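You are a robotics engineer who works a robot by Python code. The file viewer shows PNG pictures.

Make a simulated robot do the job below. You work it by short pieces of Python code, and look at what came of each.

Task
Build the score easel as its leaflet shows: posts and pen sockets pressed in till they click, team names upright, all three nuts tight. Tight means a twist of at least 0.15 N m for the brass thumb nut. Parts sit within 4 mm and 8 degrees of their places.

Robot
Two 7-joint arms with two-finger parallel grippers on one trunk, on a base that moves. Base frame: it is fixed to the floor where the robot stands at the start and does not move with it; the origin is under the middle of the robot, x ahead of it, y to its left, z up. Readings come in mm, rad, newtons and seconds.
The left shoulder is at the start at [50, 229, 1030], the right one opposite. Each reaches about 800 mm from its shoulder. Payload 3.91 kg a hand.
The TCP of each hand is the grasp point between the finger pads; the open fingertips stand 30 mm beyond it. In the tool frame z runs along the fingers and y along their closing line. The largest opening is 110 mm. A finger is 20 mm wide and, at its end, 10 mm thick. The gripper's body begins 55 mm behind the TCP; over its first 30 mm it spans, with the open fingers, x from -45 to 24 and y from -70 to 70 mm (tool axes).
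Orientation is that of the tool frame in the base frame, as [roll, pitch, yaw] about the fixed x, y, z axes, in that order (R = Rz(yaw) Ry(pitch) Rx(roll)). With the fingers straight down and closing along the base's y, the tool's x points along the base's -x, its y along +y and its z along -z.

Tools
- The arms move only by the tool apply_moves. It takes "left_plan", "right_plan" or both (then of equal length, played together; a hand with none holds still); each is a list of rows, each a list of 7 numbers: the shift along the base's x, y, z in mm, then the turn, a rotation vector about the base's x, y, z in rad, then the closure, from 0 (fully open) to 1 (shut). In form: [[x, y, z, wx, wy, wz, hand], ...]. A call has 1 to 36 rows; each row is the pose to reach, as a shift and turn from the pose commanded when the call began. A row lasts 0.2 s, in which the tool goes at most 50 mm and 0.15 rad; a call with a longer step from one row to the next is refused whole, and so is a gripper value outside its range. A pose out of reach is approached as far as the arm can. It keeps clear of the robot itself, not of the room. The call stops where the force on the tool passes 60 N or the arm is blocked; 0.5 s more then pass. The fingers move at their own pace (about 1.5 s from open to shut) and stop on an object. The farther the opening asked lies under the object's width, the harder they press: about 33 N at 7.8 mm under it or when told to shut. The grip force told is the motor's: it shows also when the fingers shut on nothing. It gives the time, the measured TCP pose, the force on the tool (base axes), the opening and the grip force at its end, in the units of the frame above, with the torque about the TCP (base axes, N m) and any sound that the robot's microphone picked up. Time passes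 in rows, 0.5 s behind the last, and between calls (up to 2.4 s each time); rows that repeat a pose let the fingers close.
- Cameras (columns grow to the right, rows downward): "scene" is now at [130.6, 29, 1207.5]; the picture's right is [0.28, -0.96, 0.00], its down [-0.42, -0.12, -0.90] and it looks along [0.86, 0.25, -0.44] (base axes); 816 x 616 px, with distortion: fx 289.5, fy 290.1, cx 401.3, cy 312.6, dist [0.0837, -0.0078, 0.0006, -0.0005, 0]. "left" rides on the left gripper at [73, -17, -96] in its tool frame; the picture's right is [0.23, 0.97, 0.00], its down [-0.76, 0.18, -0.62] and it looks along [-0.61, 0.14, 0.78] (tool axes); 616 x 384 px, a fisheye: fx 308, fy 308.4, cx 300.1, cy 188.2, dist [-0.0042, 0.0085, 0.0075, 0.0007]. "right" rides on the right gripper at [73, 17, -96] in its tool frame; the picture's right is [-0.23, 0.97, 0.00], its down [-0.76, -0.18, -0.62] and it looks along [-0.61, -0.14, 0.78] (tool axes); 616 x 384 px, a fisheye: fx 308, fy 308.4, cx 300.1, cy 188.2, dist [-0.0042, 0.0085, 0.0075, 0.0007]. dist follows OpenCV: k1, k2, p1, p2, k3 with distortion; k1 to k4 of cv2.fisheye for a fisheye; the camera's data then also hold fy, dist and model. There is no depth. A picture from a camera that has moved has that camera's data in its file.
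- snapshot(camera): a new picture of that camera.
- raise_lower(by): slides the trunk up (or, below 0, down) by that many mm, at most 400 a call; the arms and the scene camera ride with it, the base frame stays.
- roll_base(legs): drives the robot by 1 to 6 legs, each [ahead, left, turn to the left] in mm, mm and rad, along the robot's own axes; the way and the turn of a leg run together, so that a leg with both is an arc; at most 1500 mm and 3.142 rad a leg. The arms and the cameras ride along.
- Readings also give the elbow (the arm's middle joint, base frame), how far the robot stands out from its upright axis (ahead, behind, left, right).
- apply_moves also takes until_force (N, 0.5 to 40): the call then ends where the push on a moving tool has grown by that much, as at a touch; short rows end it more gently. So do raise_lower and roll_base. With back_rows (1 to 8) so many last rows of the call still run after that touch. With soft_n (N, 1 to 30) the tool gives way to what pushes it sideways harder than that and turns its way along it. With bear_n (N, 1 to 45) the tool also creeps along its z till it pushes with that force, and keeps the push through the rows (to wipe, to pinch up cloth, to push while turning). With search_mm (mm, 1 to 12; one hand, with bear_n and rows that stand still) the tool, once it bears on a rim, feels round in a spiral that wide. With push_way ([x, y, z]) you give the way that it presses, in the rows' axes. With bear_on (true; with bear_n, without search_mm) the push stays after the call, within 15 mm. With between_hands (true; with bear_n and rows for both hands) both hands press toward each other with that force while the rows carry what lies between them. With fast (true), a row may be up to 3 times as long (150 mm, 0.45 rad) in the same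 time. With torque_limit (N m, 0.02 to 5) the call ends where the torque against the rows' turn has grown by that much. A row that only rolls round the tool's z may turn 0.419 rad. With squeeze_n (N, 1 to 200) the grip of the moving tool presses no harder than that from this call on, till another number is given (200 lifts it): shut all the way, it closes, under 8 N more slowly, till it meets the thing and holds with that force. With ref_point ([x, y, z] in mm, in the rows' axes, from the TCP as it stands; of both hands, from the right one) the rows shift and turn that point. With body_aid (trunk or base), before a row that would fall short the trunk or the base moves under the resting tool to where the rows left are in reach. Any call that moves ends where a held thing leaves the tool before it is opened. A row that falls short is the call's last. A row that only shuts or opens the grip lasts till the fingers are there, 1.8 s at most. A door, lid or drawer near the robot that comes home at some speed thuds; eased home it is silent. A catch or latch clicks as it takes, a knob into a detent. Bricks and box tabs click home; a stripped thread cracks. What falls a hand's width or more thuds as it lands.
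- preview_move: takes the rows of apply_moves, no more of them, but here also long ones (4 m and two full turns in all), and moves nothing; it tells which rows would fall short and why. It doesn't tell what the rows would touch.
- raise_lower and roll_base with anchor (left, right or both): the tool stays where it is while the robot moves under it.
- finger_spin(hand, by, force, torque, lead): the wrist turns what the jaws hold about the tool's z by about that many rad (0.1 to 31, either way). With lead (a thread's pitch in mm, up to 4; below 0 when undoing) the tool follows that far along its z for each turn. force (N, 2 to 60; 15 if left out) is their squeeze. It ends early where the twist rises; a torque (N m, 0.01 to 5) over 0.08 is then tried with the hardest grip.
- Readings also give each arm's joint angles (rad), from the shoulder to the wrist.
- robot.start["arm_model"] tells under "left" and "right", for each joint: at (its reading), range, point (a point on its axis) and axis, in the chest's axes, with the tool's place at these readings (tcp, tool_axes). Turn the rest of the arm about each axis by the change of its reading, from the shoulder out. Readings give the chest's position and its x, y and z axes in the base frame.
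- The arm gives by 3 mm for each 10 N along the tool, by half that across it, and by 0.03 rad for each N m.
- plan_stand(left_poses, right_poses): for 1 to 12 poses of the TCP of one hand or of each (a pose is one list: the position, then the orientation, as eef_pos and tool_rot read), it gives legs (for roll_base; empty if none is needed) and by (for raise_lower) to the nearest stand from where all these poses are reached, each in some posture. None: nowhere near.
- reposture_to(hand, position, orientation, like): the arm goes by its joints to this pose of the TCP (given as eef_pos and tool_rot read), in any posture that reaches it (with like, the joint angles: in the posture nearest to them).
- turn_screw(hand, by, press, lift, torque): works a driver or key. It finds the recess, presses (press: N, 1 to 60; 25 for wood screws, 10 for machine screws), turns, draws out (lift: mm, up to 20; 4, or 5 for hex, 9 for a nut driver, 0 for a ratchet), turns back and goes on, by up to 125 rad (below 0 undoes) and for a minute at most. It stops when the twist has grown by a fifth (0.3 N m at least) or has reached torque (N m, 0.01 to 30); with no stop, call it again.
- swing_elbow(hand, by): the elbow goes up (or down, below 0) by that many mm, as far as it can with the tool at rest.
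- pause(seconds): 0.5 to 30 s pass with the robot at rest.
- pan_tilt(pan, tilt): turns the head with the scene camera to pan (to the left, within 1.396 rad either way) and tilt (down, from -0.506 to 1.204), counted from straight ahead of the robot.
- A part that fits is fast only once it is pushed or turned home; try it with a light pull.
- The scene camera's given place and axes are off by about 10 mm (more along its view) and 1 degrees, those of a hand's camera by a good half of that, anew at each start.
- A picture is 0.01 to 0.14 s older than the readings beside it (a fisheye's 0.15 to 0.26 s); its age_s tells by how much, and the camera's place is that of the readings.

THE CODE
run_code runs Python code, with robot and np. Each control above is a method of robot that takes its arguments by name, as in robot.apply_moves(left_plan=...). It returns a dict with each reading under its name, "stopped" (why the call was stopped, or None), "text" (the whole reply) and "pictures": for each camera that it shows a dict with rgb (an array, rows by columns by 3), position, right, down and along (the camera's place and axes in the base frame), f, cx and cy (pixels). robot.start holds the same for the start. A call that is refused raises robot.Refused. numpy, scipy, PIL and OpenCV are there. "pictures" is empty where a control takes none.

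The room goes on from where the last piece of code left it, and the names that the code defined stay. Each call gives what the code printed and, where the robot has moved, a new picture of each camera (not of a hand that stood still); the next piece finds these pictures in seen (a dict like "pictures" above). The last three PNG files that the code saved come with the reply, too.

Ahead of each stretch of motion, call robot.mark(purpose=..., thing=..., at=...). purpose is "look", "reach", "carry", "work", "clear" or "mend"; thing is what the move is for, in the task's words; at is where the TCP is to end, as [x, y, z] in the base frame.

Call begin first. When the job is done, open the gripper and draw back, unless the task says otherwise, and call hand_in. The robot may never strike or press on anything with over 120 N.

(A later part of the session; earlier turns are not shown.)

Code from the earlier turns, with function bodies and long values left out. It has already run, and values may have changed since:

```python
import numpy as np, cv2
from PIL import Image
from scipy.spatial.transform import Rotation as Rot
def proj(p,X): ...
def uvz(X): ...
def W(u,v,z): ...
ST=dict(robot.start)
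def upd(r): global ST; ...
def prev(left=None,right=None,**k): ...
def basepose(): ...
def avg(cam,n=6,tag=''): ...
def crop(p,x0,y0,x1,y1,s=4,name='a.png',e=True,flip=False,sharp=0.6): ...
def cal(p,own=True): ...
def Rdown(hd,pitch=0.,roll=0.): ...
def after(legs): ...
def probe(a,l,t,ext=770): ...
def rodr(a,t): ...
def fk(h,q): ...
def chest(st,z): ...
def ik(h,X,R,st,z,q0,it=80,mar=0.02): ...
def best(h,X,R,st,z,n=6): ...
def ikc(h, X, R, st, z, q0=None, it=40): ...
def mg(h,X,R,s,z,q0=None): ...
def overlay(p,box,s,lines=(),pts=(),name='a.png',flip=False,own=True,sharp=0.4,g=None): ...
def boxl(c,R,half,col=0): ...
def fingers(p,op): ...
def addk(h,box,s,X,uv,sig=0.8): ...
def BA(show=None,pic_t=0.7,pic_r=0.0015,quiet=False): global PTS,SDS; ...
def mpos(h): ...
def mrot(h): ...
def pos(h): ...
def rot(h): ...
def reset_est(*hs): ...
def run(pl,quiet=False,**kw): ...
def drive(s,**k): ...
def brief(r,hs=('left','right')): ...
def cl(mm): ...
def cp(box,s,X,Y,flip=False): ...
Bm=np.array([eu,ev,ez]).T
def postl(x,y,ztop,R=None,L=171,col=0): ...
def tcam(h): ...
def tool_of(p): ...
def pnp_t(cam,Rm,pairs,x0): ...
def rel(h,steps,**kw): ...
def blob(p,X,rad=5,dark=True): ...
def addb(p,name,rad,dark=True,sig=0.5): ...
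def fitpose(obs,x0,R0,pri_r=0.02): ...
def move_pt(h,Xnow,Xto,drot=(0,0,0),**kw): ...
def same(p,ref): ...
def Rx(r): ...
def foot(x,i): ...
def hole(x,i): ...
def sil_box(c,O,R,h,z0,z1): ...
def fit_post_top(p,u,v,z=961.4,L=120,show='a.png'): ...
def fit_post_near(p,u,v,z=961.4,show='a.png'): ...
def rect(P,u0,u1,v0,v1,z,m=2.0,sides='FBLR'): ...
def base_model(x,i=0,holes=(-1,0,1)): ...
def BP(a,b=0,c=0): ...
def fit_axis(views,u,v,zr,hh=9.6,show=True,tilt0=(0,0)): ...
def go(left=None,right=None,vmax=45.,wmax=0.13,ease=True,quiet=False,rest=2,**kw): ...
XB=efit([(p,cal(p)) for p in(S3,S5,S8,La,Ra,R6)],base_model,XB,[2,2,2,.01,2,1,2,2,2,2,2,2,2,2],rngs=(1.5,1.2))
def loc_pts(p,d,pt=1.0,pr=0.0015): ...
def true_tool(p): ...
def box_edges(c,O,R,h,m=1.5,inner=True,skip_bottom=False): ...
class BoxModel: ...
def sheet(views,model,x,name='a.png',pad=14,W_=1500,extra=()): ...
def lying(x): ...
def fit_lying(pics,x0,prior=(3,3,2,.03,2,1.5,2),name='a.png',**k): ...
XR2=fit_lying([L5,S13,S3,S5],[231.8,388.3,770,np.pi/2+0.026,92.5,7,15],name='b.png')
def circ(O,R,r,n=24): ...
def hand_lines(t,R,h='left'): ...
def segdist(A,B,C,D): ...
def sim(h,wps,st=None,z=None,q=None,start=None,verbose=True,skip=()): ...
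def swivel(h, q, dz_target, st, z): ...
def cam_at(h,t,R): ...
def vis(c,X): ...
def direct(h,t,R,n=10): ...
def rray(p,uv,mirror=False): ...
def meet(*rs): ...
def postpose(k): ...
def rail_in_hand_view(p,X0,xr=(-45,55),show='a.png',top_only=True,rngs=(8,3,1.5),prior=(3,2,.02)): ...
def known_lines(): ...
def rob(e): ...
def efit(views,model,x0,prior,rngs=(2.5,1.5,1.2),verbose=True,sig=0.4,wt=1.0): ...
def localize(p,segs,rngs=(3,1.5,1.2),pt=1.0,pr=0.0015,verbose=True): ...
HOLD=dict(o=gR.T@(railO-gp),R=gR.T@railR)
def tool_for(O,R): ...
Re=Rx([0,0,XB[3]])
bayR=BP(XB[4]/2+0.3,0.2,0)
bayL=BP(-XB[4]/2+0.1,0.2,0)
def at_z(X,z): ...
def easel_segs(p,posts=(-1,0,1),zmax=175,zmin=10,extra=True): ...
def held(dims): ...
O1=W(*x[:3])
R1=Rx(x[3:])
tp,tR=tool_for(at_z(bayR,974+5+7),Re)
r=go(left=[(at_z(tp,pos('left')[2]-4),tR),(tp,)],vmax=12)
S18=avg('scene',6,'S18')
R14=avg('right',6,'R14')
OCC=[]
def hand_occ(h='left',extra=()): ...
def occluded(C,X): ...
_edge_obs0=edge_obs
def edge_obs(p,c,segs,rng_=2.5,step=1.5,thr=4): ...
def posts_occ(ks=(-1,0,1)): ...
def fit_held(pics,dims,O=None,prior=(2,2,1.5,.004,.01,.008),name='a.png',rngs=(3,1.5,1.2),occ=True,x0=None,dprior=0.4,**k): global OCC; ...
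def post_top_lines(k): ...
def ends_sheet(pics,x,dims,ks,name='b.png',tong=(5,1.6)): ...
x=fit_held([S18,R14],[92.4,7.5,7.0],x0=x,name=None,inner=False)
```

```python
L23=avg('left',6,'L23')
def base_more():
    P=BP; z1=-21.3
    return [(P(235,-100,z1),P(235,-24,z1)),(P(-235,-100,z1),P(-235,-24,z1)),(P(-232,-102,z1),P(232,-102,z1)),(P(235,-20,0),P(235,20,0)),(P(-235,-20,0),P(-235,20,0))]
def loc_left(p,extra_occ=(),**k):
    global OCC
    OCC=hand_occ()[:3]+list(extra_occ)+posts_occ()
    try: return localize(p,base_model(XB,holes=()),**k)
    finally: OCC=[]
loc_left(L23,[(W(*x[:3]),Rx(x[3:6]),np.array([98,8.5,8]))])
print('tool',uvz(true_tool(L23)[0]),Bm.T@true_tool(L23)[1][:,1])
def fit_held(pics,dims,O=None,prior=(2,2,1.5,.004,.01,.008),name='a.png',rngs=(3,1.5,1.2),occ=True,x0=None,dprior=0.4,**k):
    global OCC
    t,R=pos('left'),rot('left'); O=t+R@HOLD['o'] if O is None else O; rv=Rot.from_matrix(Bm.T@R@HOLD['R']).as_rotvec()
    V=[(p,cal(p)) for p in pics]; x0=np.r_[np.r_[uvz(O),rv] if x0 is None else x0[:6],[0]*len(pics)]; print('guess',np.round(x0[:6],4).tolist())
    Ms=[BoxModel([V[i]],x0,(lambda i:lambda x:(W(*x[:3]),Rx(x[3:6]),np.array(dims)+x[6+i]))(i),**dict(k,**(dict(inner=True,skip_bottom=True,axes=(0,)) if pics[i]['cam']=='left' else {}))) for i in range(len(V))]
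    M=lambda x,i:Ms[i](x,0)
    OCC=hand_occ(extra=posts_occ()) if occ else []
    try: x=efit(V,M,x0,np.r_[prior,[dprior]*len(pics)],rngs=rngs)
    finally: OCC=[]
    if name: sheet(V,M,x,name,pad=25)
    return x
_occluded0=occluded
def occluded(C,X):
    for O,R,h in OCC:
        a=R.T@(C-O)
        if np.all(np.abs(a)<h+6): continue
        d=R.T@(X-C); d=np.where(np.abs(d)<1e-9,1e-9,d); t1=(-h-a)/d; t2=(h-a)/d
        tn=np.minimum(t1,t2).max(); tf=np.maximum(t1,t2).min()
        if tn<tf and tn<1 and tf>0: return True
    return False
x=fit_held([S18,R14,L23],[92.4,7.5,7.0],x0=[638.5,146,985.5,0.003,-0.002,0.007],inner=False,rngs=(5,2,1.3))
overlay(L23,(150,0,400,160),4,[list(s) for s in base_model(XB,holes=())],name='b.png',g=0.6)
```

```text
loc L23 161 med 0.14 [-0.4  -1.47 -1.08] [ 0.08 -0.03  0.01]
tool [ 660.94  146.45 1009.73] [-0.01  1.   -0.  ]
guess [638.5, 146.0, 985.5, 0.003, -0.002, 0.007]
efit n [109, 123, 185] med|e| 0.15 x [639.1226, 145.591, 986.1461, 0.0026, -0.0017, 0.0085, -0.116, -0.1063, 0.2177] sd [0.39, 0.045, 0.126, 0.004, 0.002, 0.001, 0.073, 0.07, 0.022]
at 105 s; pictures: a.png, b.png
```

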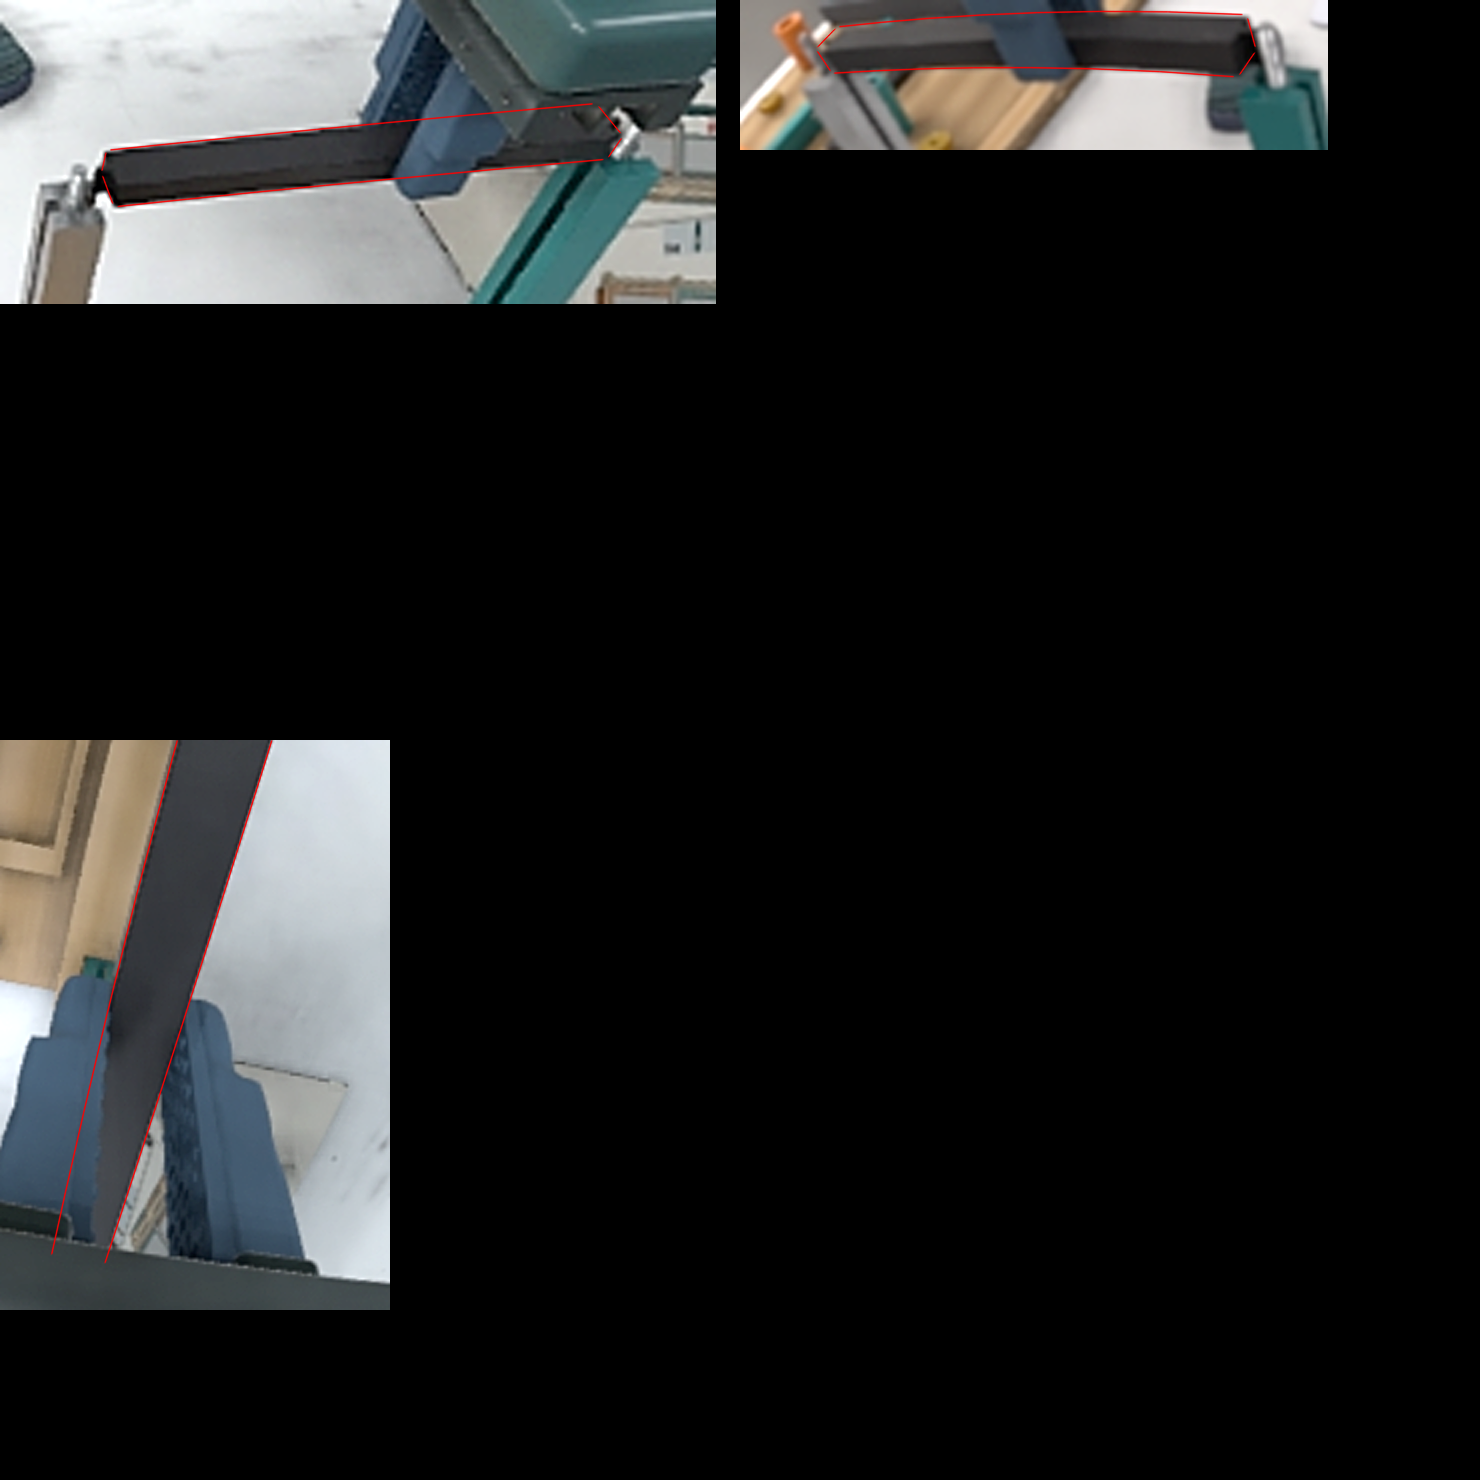

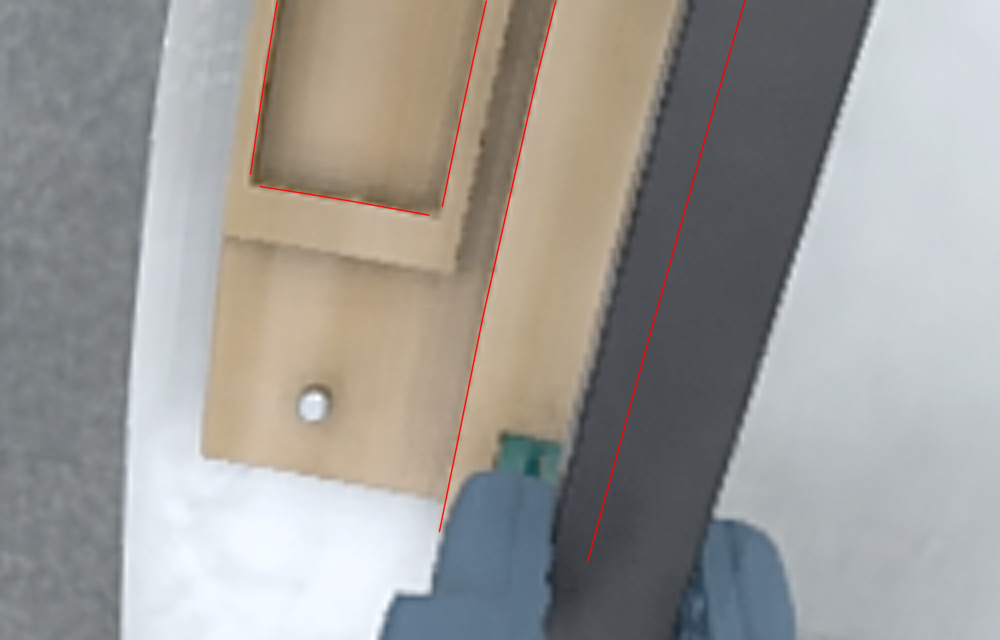

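```python
robot.mark(purpose="work", thing="black rail", at=list(W(661,144,822)))
d=uvz(bayR)[:2]-x[:2]; w=(0,0,-0.005); print(d)
r=rel('left',[((d[0],d[1],0),w),((d[0],d[1],-1),w)]+[((d[0],d[1],-z),w) for z in (3,5,7,9,12,16,20)],until_force=3)
```

```text
[-1.07 -1.48]
t 106.5 stopped: stopped in row 5 (left hand): the force on the tool changed by as much as was asked; the commanded pose now lies on the row's line, as far along as the tool got
  left uvz [ 659.8   146.36 1009.3 ] z [0.002, -0.003, -1.0] y [0.003, 1.0, -0.003] Fuvz [-0.03  0.51 -0.1 ] T [-0.01 -0.01  0.  ] open 15.0 gf 33.3 
    q [1.803, -0.007, -1.878, 1.377, 1.869, -1.319, 0.195] elbow [ 369.  187. 1266.] chest 1201.6
  >> left joints allow a turn about the tool's z of: [3.142, -3.142]
  >> stops so far: 1
  >> stopped in row 5 (left hand): the force on the tool changed by as much as was asked; the commanded pose now lies on the row's line, as far along as the tool got
at 107 s; pictures: scene
```

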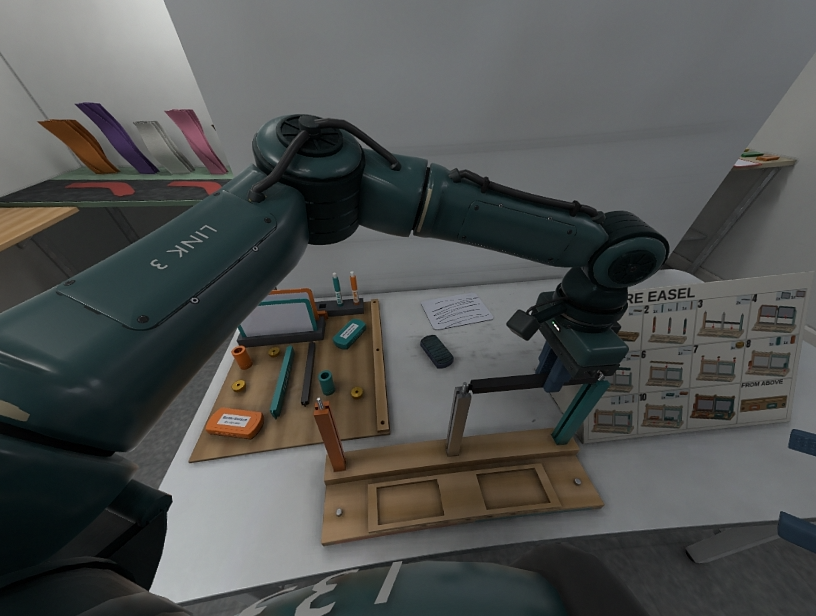

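```python
def look_held(dims,xg,ks,tag,n=5,extra_easel=None,**k):
    S=avg('scene',n,'S'+tag); R_=avg('right',n,'R'+tag); L=avg('left',n,'L'+tag)
    global OCC
    O,R=W(*xg[:3]),Rx(xg[3:6]); ho=[(O,R,np.array(dims)+[6,1.5,1.5])]
    OCC=hand_occ()+ho
    try:
        for p in(S,R_): localize(p,easel_segs(p),verbose=False)
    finally: OCC=[]
    loc_left(L,ho,verbose=False); print('dd',[np.r_[p['dd'][:3],np.degrees(p['dd'][3:])].round(2).tolist() for p in(S,R_,L)])
    x=fit_held([S,R_,L],dims,x0=xg,inner=False,rngs=(5,2,1.3),name=None,**k)
    return x,(S,R_,L)
x,P3=look_held([92.4,7.5,7.0],[638,144.2,983,0.003,-0.002,0.001],(0,1),'a')
ends_sheet(P3[:2],x,[92.4,7.5,7.0],(0,1)); print(uvz(bayR),uvz(true_tool(P3[2])[0]))
```

```text
dd [[-0.36, 0.36, 0.04, -0.04, 0.03, 0.07], [0.3, 2.65, -0.7, -0.05, 0.04, 0.11], [-0.53, -1.43, -0.51, 0.06, -0.03, 0.02]]
guess [638.0, 144.2, 983.0, 0.003, -0.002, 0.001]
efit n [108, 134, 177] med|e| 0.13 x [638.9402, 145.1459, 982.1021, 0.0034, -0.001, 0.0002, -0.1263, -0.3601, 0.3348] sd [0.381, 0.046, 0.105, 0.004, 0.002, 0.001, 0.073, 0.053, 0.023]
[638.05 144.11 789.4 ] [ 660.13  145.63 1007.35]
at 107 s; pictures: b.png
```

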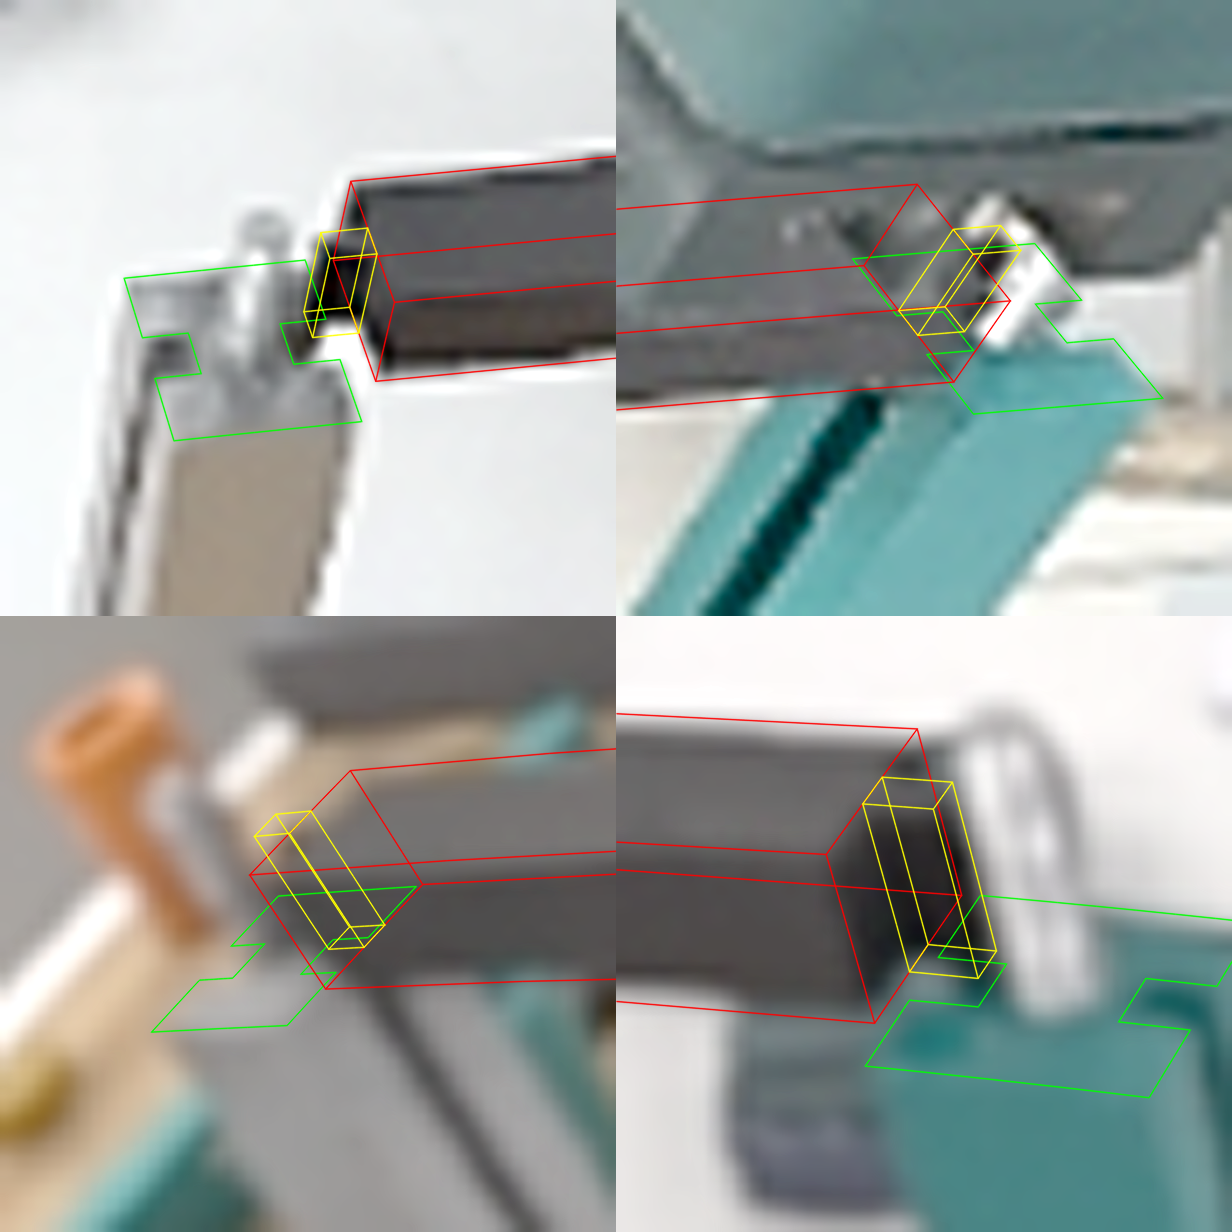

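```python
w=(0,0,0.002); d=(-0.7,-1.4)
r=rel('left',[((d[0],d[1],0.3),w)]*2+[((d[0],d[1],-z),w) for z in (1,2.5,4,6,9,13,17)],until_force=3)
```

```text
t 108.7 stopped: None
  left uvz [660.6  145.33 990.6 ] z [-0.0, -0.003, -1.0] y [0.001, 1.0, -0.003] Fuvz [ 0.29 -1.47  0.2 ] T [ 0.02 -0.    0.09] open 15.0 gf 33.3 
    q [1.77, -0.01, -1.895, 1.384, 1.841, -1.295, 0.209] elbow [ 374.  187. 1258.] chest 1201.6
  >> left joints allow a turn about the tool's z of: [3.142, -3.142]
  >> stops so far: 1
at 109 s; pictures: scene, left
```

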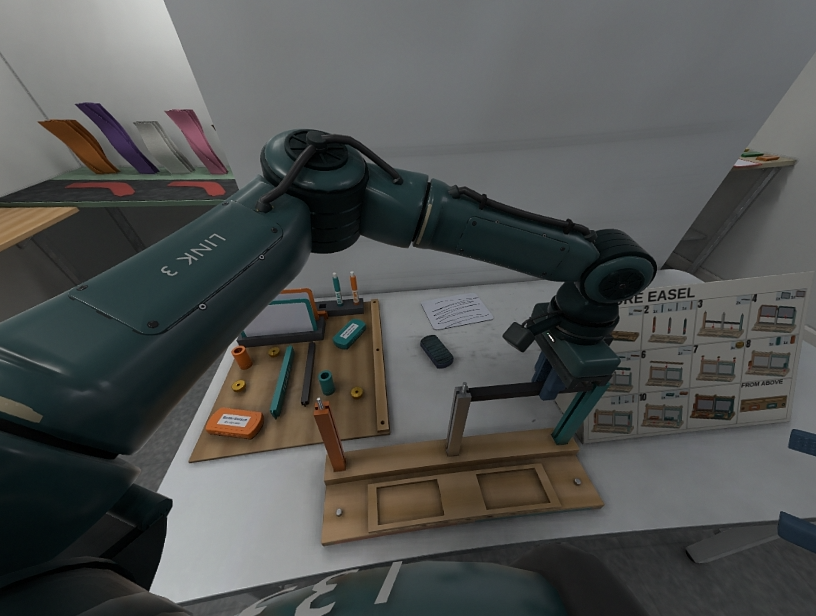

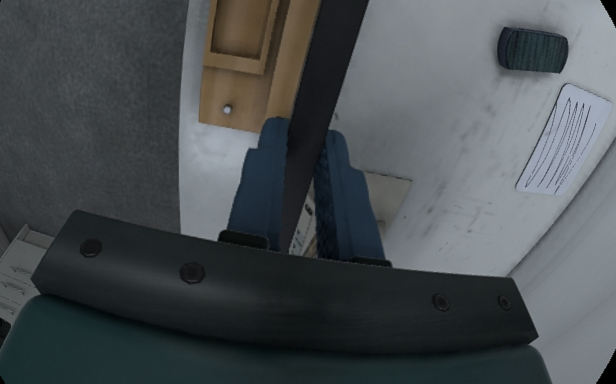

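```python
r=rel('left',[((0,-0.4,-z),(0,0,0.001)) for z in list(np.arange(10,161,15))+[165,170,174]],until_force=6)
```

```text
t 116.3 stopped: stopped in row 14 (left hand): the force on the tool changed by as much as was asked; the commanded pose now lies on the row's line, as far along as the tool got
  left uvz [660.89 144.99 823.7 ] z [-0.0, -0.001, -1.0] y [0.002, 1.0, -0.001] Fuvz [-0.23  0.46  0.3 ] T [ 0.02 -0.07  0.01] open 15.0 gf 32.9 
    q [1.454, -0.108, -2.075, 1.176, 1.656, -1.075, 0.178] elbow [ 396.  173. 1157.] chest 1198.5
  >> left joints allow a turn about the tool's z of: [3.142, -2.793]
  >> stops so far: 1
  >> stopped in row 14 (left hand): the force on the tool changed by as much as was asked; the commanded pose now lies on the row's line, as far along as the tool got
at 116 s; pictures: scene, left
```

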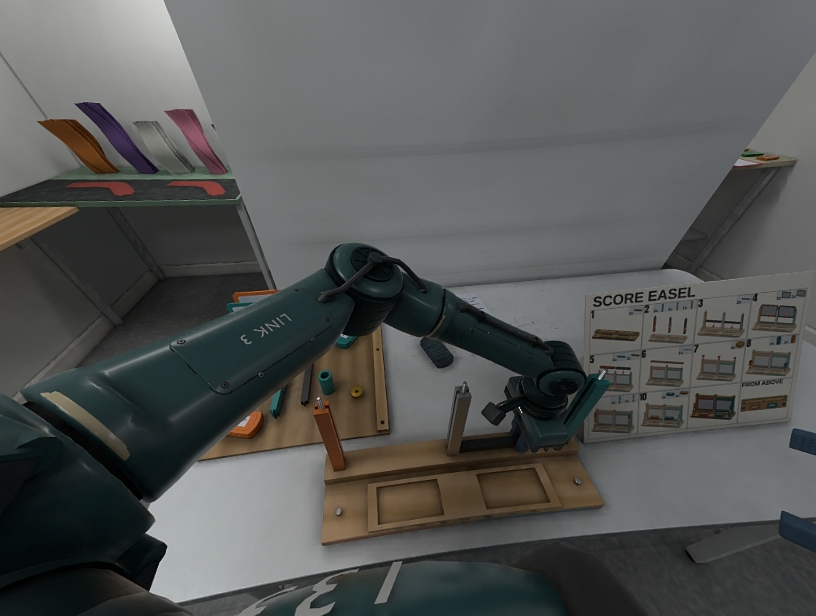

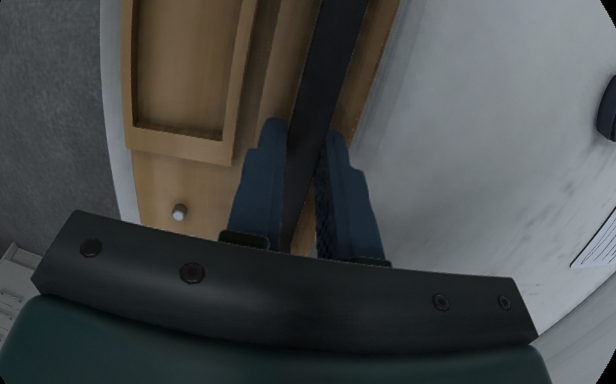

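```python
R2d=Rdown(np.degrees(XR2[3])); e2=Rx([0,0,XR2[3]])[:,0]; G=W(XR2[0],XR2[1],789.3)+21*e2
p0=pos('left'); wp=[(p0+[0,0,55],),(W(660,270,935),),(W(300,400,930),R2d),(G+[0,0,90],),(G+[0,0,30],)]
sim('left',wp+[(G,)]); t=prev(left=wp+[(G,)])['text']
```

```text
at [661. 145. 879.] q [ 1.57 -0.08 -2.01  1.26  1.71 -1.15  0.2 ] elbow [ 387.  180. 1189.] err 0.000
  at [660. 270. 935.] q [ 1.59 -0.05 -1.93  0.87  1.82 -1.31 -0.23] elbow [ 381.  185. 1197.] err 0.000
  at [300. 400. 930.] q [ 1.78  0.89 -2.17  1.41  1.79 -1.18  0.92] elbow [  97.  208. 1232.] err 0.000
  at [231. 410. 879.] q [ 1.69  0.99 -2.2   1.33  1.78 -1.08  0.76] elbow [  70.  198. 1208.] err 0.000
  at [231. 410. 819.] q [ 1.53  0.92 -2.2   1.22  1.8  -0.95  0.72] elbow [  90.  207. 1179.] err 0.000
  at [231. 410. 789.] q [ 1.45  0.87 -2.19  1.14  1.83 -0.9   0.69] elbow [ 101.  210. 1162.] err 0.000
  margin (np.float64(0.3), 2) maxerr 0.000 {'fore': (34, 'postR', [661.0, 145.0, 842.0]), 'wrist': (24, 'postR', [661.0, 145.0, 879.0]), 'body': (18, 'postR', [661.0, 145.0, 879.0]), 'cam': (14, 'postM', [661.0, 166.0, 888.0])}
every row is in reach
at 116 s; pictures: scene
```

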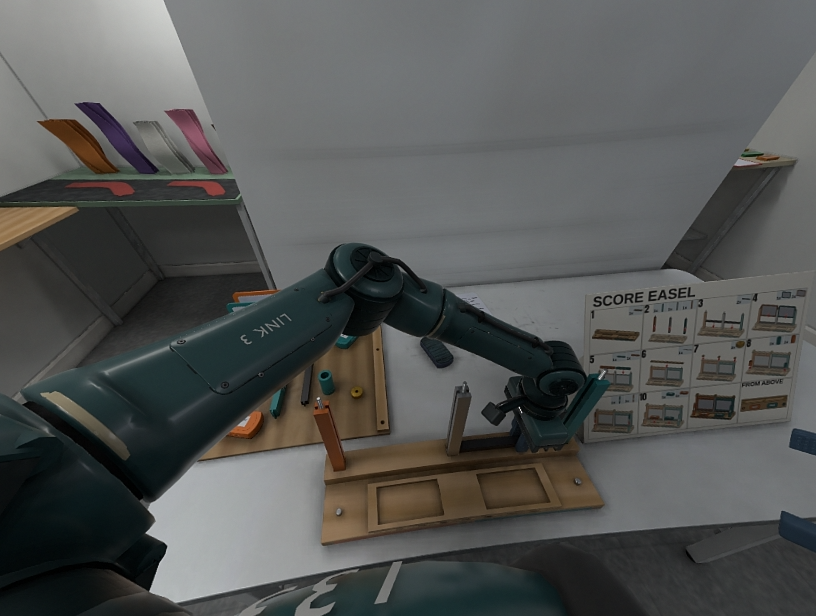

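```python
robot.mark(purpose="clear", thing="black rail", at=list(wp[1][0]))
r=rel('left',[((0,0,0),None,cl(36))],quiet=True)
robot.mark(purpose="reach", thing="second black rail", at=list(G))
r=go(left=wp,vmax=42)
L24=avg('left',3,'L24'); S19=avg('scene',4,'S19'); R15=avg('right',4,'R15')
XR2[5]=7.7
d,dy=rail_in_hand_view(L24,XR2,xr=(10,60),rngs=(5,2,1.5),prior=(3,1,.02))
crop(R15,200,60,420,190,5,'b.png')
```

```text
t 122.1 stopped: None
  left uvz [232.42 410.34 817.3 ] z [0.005, -0.003, -1.0] y [-0.999, -0.038, -0.005] Fuvz [ 0.61  0.06 -0.5 ] T [ 0.    0.   -0.02] open 36.0 gf 0.0 
    q [1.454, 0.944, -2.079, 1.204, 1.744, -0.984, 0.719] elbow [  88.  201. 1169.] chest 1204.4
  >> left joints allow a turn about the tool's z of: [3.665, -2.269]
  >> stops so far: 1
efit n [133] med|e| 0.15 x [-0.4835, -3.2572, 0.0009] sd [0.105, 0.503, 0.002]
bar rel tcp [ -1.42  -0.05 -50.12] yaw err -0.0022870518040631277
at 122 s; pictures: scene, left, a.png, b.png
```

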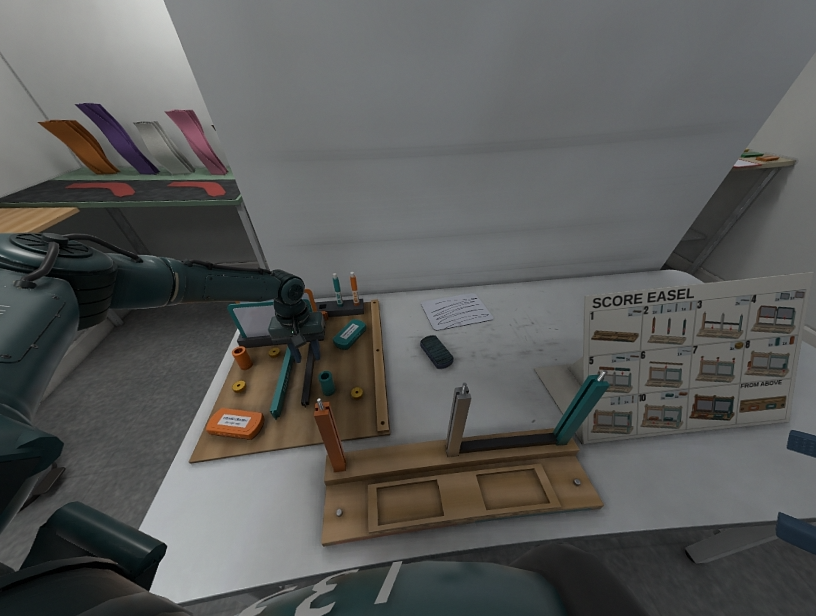

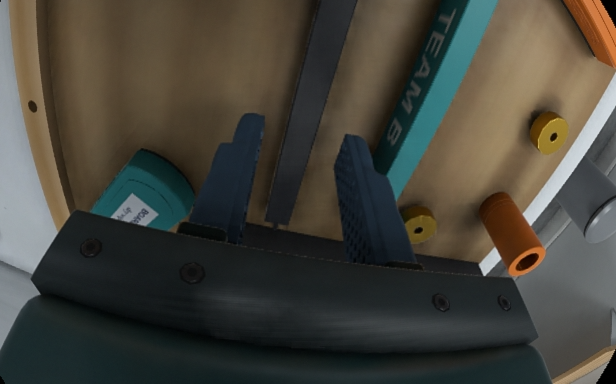

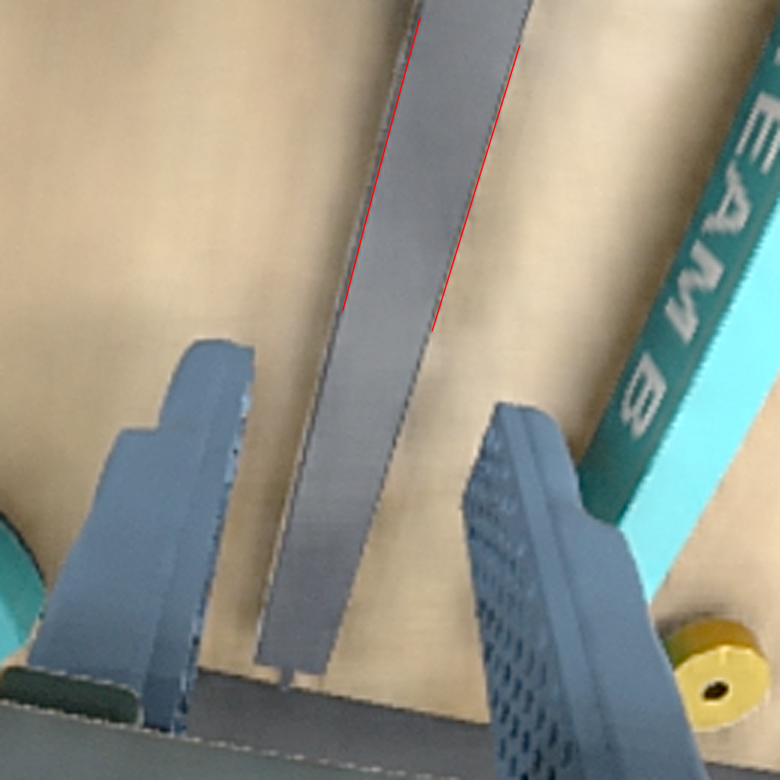

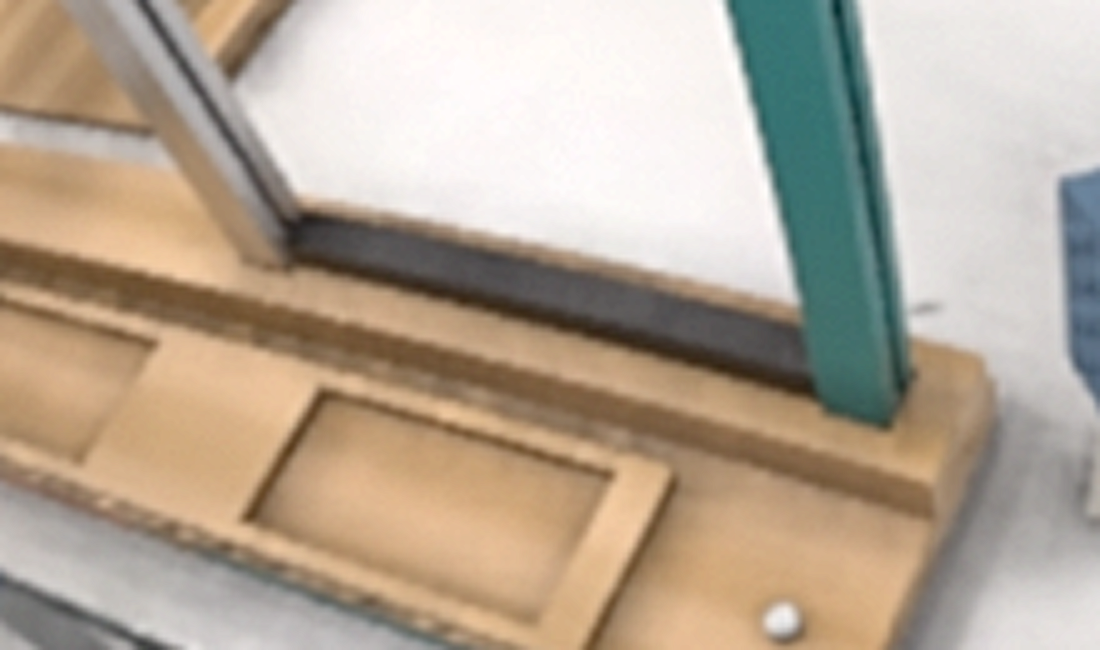

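```python
r=go(left=[(at_z(pos('left')+Bm@[-0.9,0,0],789.3),R2d)],vmax=16,rest=0)
r=rel('left',[((0,0,0),None,1.0)])
gp,gR=pos('left'),rot('left'); railO,_,_=lying(XR2); assert 13<r['left_opening']<17
HOLD=dict(o=gR.T@(railO-gp),R=gR.T@Rx([0,0,np.arctan2(*(Bm.T@-gR[:,0])[1::-1])])); HOLD['o'][1]=0; print(HOLD['o'])
tp,tR=tool_for(at_z(bayL,1001+7),Re)
robot.mark(purpose="carry", thing="second black rail", at=list(at_z(tp,823)))
wp=[(gp+[0,0,70],),(W(265,375,965),Rdown(60)),(W(400,260,1050),tR),(tp+[0,0,14],),(tp,)]
r=go(left=wp)
DR=[92.4,7.6,7.0]
def guess():
    t,R=pos('left'),rot('left'); return np.r_[uvz(t+R@HOLD['o']),Rot.from_matrix(Bm.T@R@HOLD['R']).as_rotvec()]
x,P3=look_held(DR,guess(),(-1,0),'b'); print('bay',uvz(bayL)); ends_sheet(P3[:2],x,DR,(-1,0))
sim('left',[(at_z(tp,823),)])
```

```text
t 122.8 stopped: None
  left uvz [230.61 411.3  789.5 ] z [0.003, -0.004, -1.0] y [-0.999, -0.037, -0.003] Fuvz [-0.46  0.19  0.2 ] T [ 0.01 -0.02 -0.04] open 36.0 gf 0.1 
    q [1.426, 0.901, -2.133, 1.145, 1.799, -0.922, 0.688] elbow [  98.  208. 1157.] chest 1198.1
  >> left joints allow a turn about the tool's z of: [3.665, -2.269]
  >> stops so far: 1
t 123.5 stopped: None
  left uvz [230.66 411.11 789.6 ] z [-0.002, -0.0, -1.0] y [-0.999, -0.037, 0.002] Fuvz [ 0.14  0.24 -0.2 ] T [ 0.02 -0.04 -0.02] open 14.9 gf 33.3 
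    q [1.428, 0.899, -2.135, 1.147, 1.792, -0.923, 0.695] elbow [  99.  209. 1159.] chest 1198.0
  >> left joints allow a turn about the tool's z of: [3.665, -2.269]
  >> stops so far: 1
[21.94  0.   26.29]
t 127.8 stopped: None
  left uvz [ 450.77  141.38 1034.2 ] z [-0.003, 0.004, -1.0] y [-0.006, 1.0, 0.004] Fuvz [ 0.01 -0.82  0.3 ] T [-0.   -0.02  0.  ] open 14.9 gf 33.0 
    q [1.963, 0.654, -1.906, 2.171, 1.78, -1.33, 0.332] elbow [ 168.  218. 1292.] chest 1199.6
  >> left joints allow a turn about the tool's z of: [3.316, -2.967]
  >> stops so far: 1
dd [[-0.38, 0.22, 0.08, -0.04, 0.03, 0.05], [0.25, 2.44, -1.09, -0.04, 0.04, 0.11], [0.63, -1.05, -0.53, 0.05, 0.05, -0.01]]
guess [429.1325, 141.9344, 1007.9846, 0.0025, 0.0014, 0.0055]
efit n [124, 49, 182] med|e| 0.11 x [429.6722, 140.327, 1008.408, 0.0032, 0.0017, 0.0026, -0.1731, -0.086, 0.1681] sd [0.375, 0.054, 0.202, 0.004, 0.003, 0.001, 0.068, 0.152, 0.024]
bay [430.04 143.32 789.4 ]
  at [452. 143. 823.] q [ 1.53  0.5  -2.18  1.95  1.27 -1.01  0.45] elbow [ 217.  232. 1178.] err 0.000
  margin (np.float64(0.35), 4) maxerr 0.000 {'fore': (27, 'postM', [452.0, 143.0, 823.0]), 'wrist': (24, 'postM', [452.0, 143.0, 823.0]), 'body': (19, 'postM', [452.0, 143.0, 823.0]), 'cam': (17, 'postL', [452.0, 143.0, 823.0])}
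at 128 s; pictures: scene, left, b.png
```

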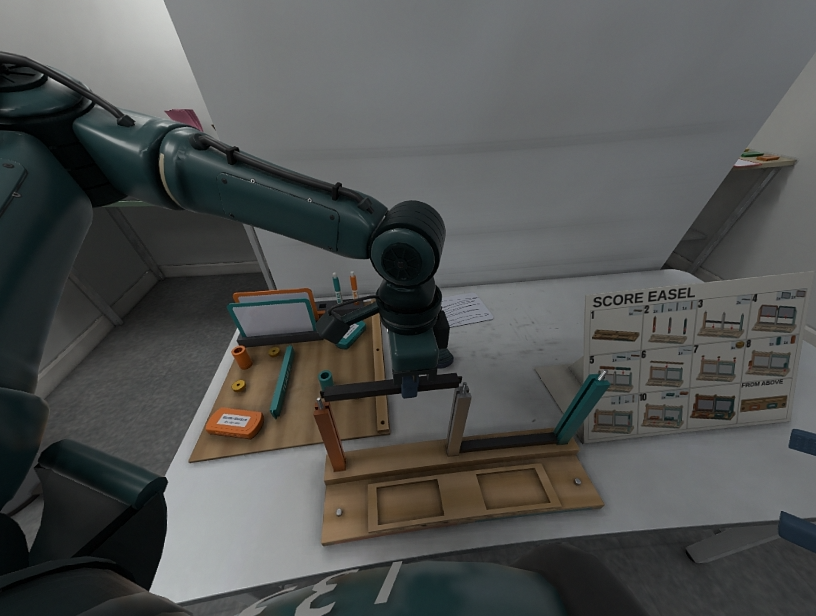

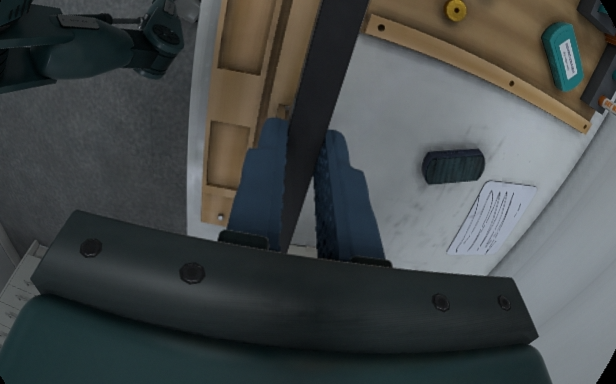

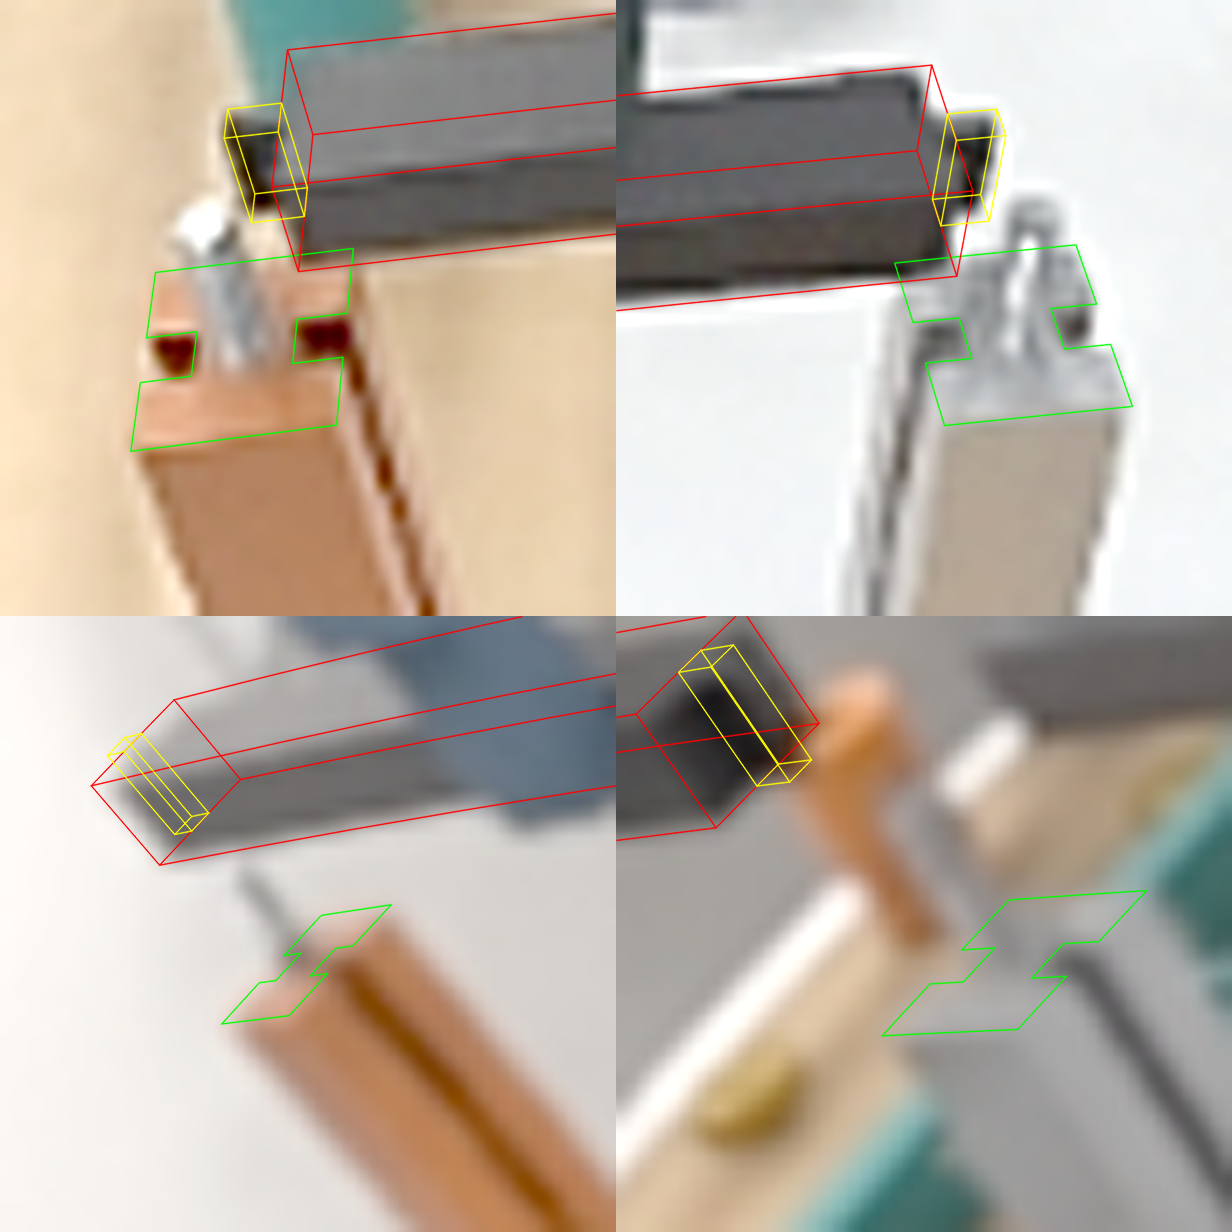

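```python
def align(x,bay,zc,vmax=12):
    O,R=W(*x[:3]),Rx(x[3:6]); HOLD['o']=rot('left').T@(O-pos('left')); HOLD['R']=rot('left').T@R
    tp,tR=tool_for(at_z(bay,zc),Re); return go(left=[(at_z(tp,pos('left')[2]-3),tR),(tp,)],vmax=vmax)
r=align(x,bayL,985)
x,P3=look_held(DR,guess(),(-1,0),'c'); print('bay',uvz(bayL))
def feed(x,bay,depth=20,gain=1.25,f=3):
    d=(uvz(bay)[:2]-x[:2])*gain; w=(0,0,(XB[3]-x[5])*0.8); print('corr',d,w)
    return rel('left',[((d[0],d[1],0),w)]*2+[((d[0],d[1],-z),w) for z in (1.5,3,5,7,10,14,depth)],until_force=f)
robot.mark(purpose="work", thing="second black rail", at=list(W(452,143,823)))
if np.abs(uvz(bayL)[:2]-x[:2]).max()<2.5: r=feed(x,bayL)
```

```text
t 128.9 stopped: None
  left uvz [ 451.63  145.13 1010.3 ] z [-0.003, 0.004, -1.0] y [-0.006, 1.0, 0.004] Fuvz [ 0.15 -0.17  0.2 ] T [-0.01 -0.04  0.01] open 14.9 gf 33.2 
    q [1.911, 0.646, -1.939, 2.162, 1.714, -1.297, 0.34] elbow [ 173.  222. 1280.] chest 1199.5
  >> left joints allow a turn about the tool's z of: [3.316, -2.967]
  >> stops so far: 1
dd [[-0.31, 0.31, 0.04, -0.04, 0.03, 0.06], [0.32, 2.76, -1.01, -0.04, 0.07, 0.1], [-0.06, -1.38, -0.92, 0.06, -0.03, 0.03]]
guess [430.0799, 143.3834, 984.7997, 0.0017, 0.0009, 0.0036]
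efit n [118, 57, 177] med|e| 0.12 x [430.3865, 143.4786, 984.1769, 0.0025, 0.0037, 0.0033, -0.1998, -0.3032, 0.1748] sd [0.404, 0.051, 0.191, 0.004, 0.003, 0.001, 0.072, 0.132, 0.024]
bay [430.04 143.32 789.4 ]
corr [-0.44 -0.2 ] (0, 0, np.float64(0.0004026365131502053))
t 131.4 stopped: stopped in row 9 (left hand): the force on the tool changed by as much as was asked; the commanded pose now lies on the row's line, as far along as the tool got
  left uvz [451.66 144.63 997.5 ] z [-0.001, 0.004, -1.0] y [-0.007, 1.0, 0.004] Fuvz [-0.22 -1.1  -1.  ] T [-0.02 -0.03  0.02] open 14.9 gf 33.1 
    q [1.881, 0.644, -1.957, 2.166, 1.672, -1.276, 0.353] elbow [ 176.  221. 1273.] chest 1199.5
  >> left joints allow a turn about the tool's z of: [3.316, -2.618]
  >> stops so far: 1
  >> stopped in row 9 (left hand): the force on the tool changed by as much as was asked; the commanded pose now lies on the row's line, as far along as the tool got
at 131 s; pictures: scene, left
```

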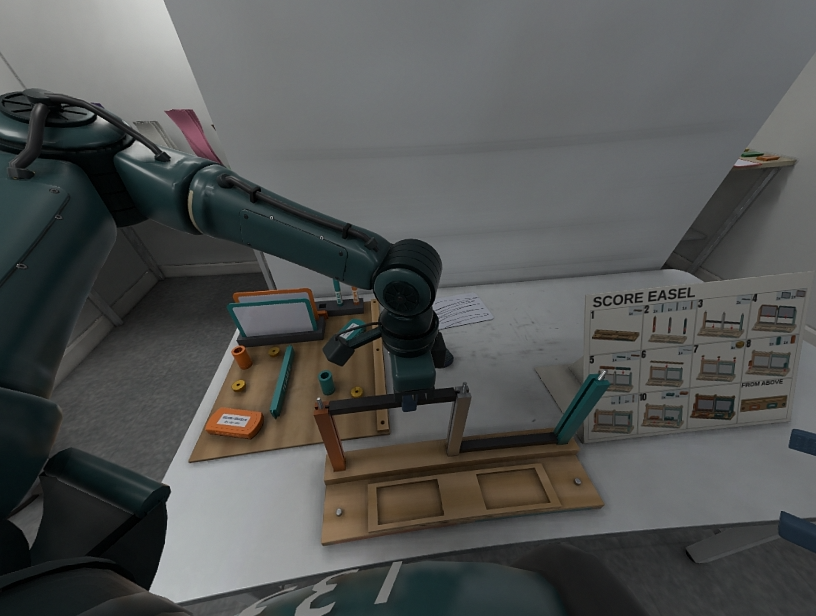

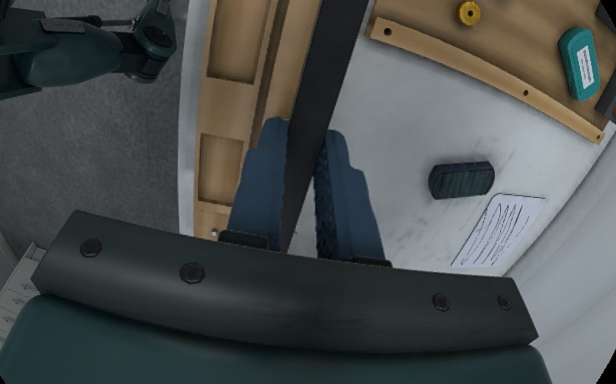

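```python
x,P3=look_held(DR,guess(),(-1,0),'d'); print('bay',uvz(bayL)); ends_sheet(P3[:2],x,DR,(-1,0))
```

```text
dd [[-0.34, 0.32, -0.13, -0.03, 0.03, 0.06], [0.14, 2.75, -1.15, -0.04, 0.06, 0.08], [-0.14, -0.81, -0.67, 0.02, -0.0, -0.01]]
guess [430.2309, 142.9549, 971.6565, 0.0043, 0.0003, 0.0043]
efit n [84, 52, 184] med|e| 0.13 x [429.1362, 143.2296, 969.8148, 0.0043, 0.0015, 0.0051, -0.1533, -0.2934, 0.1999] sd [0.489, 0.057, 0.247, 0.004, 0.004, 0.001, 0.083, 0.16, 0.025]
bay [430.04 143.32 789.4 ]
at 131 s; pictures: b.png
```

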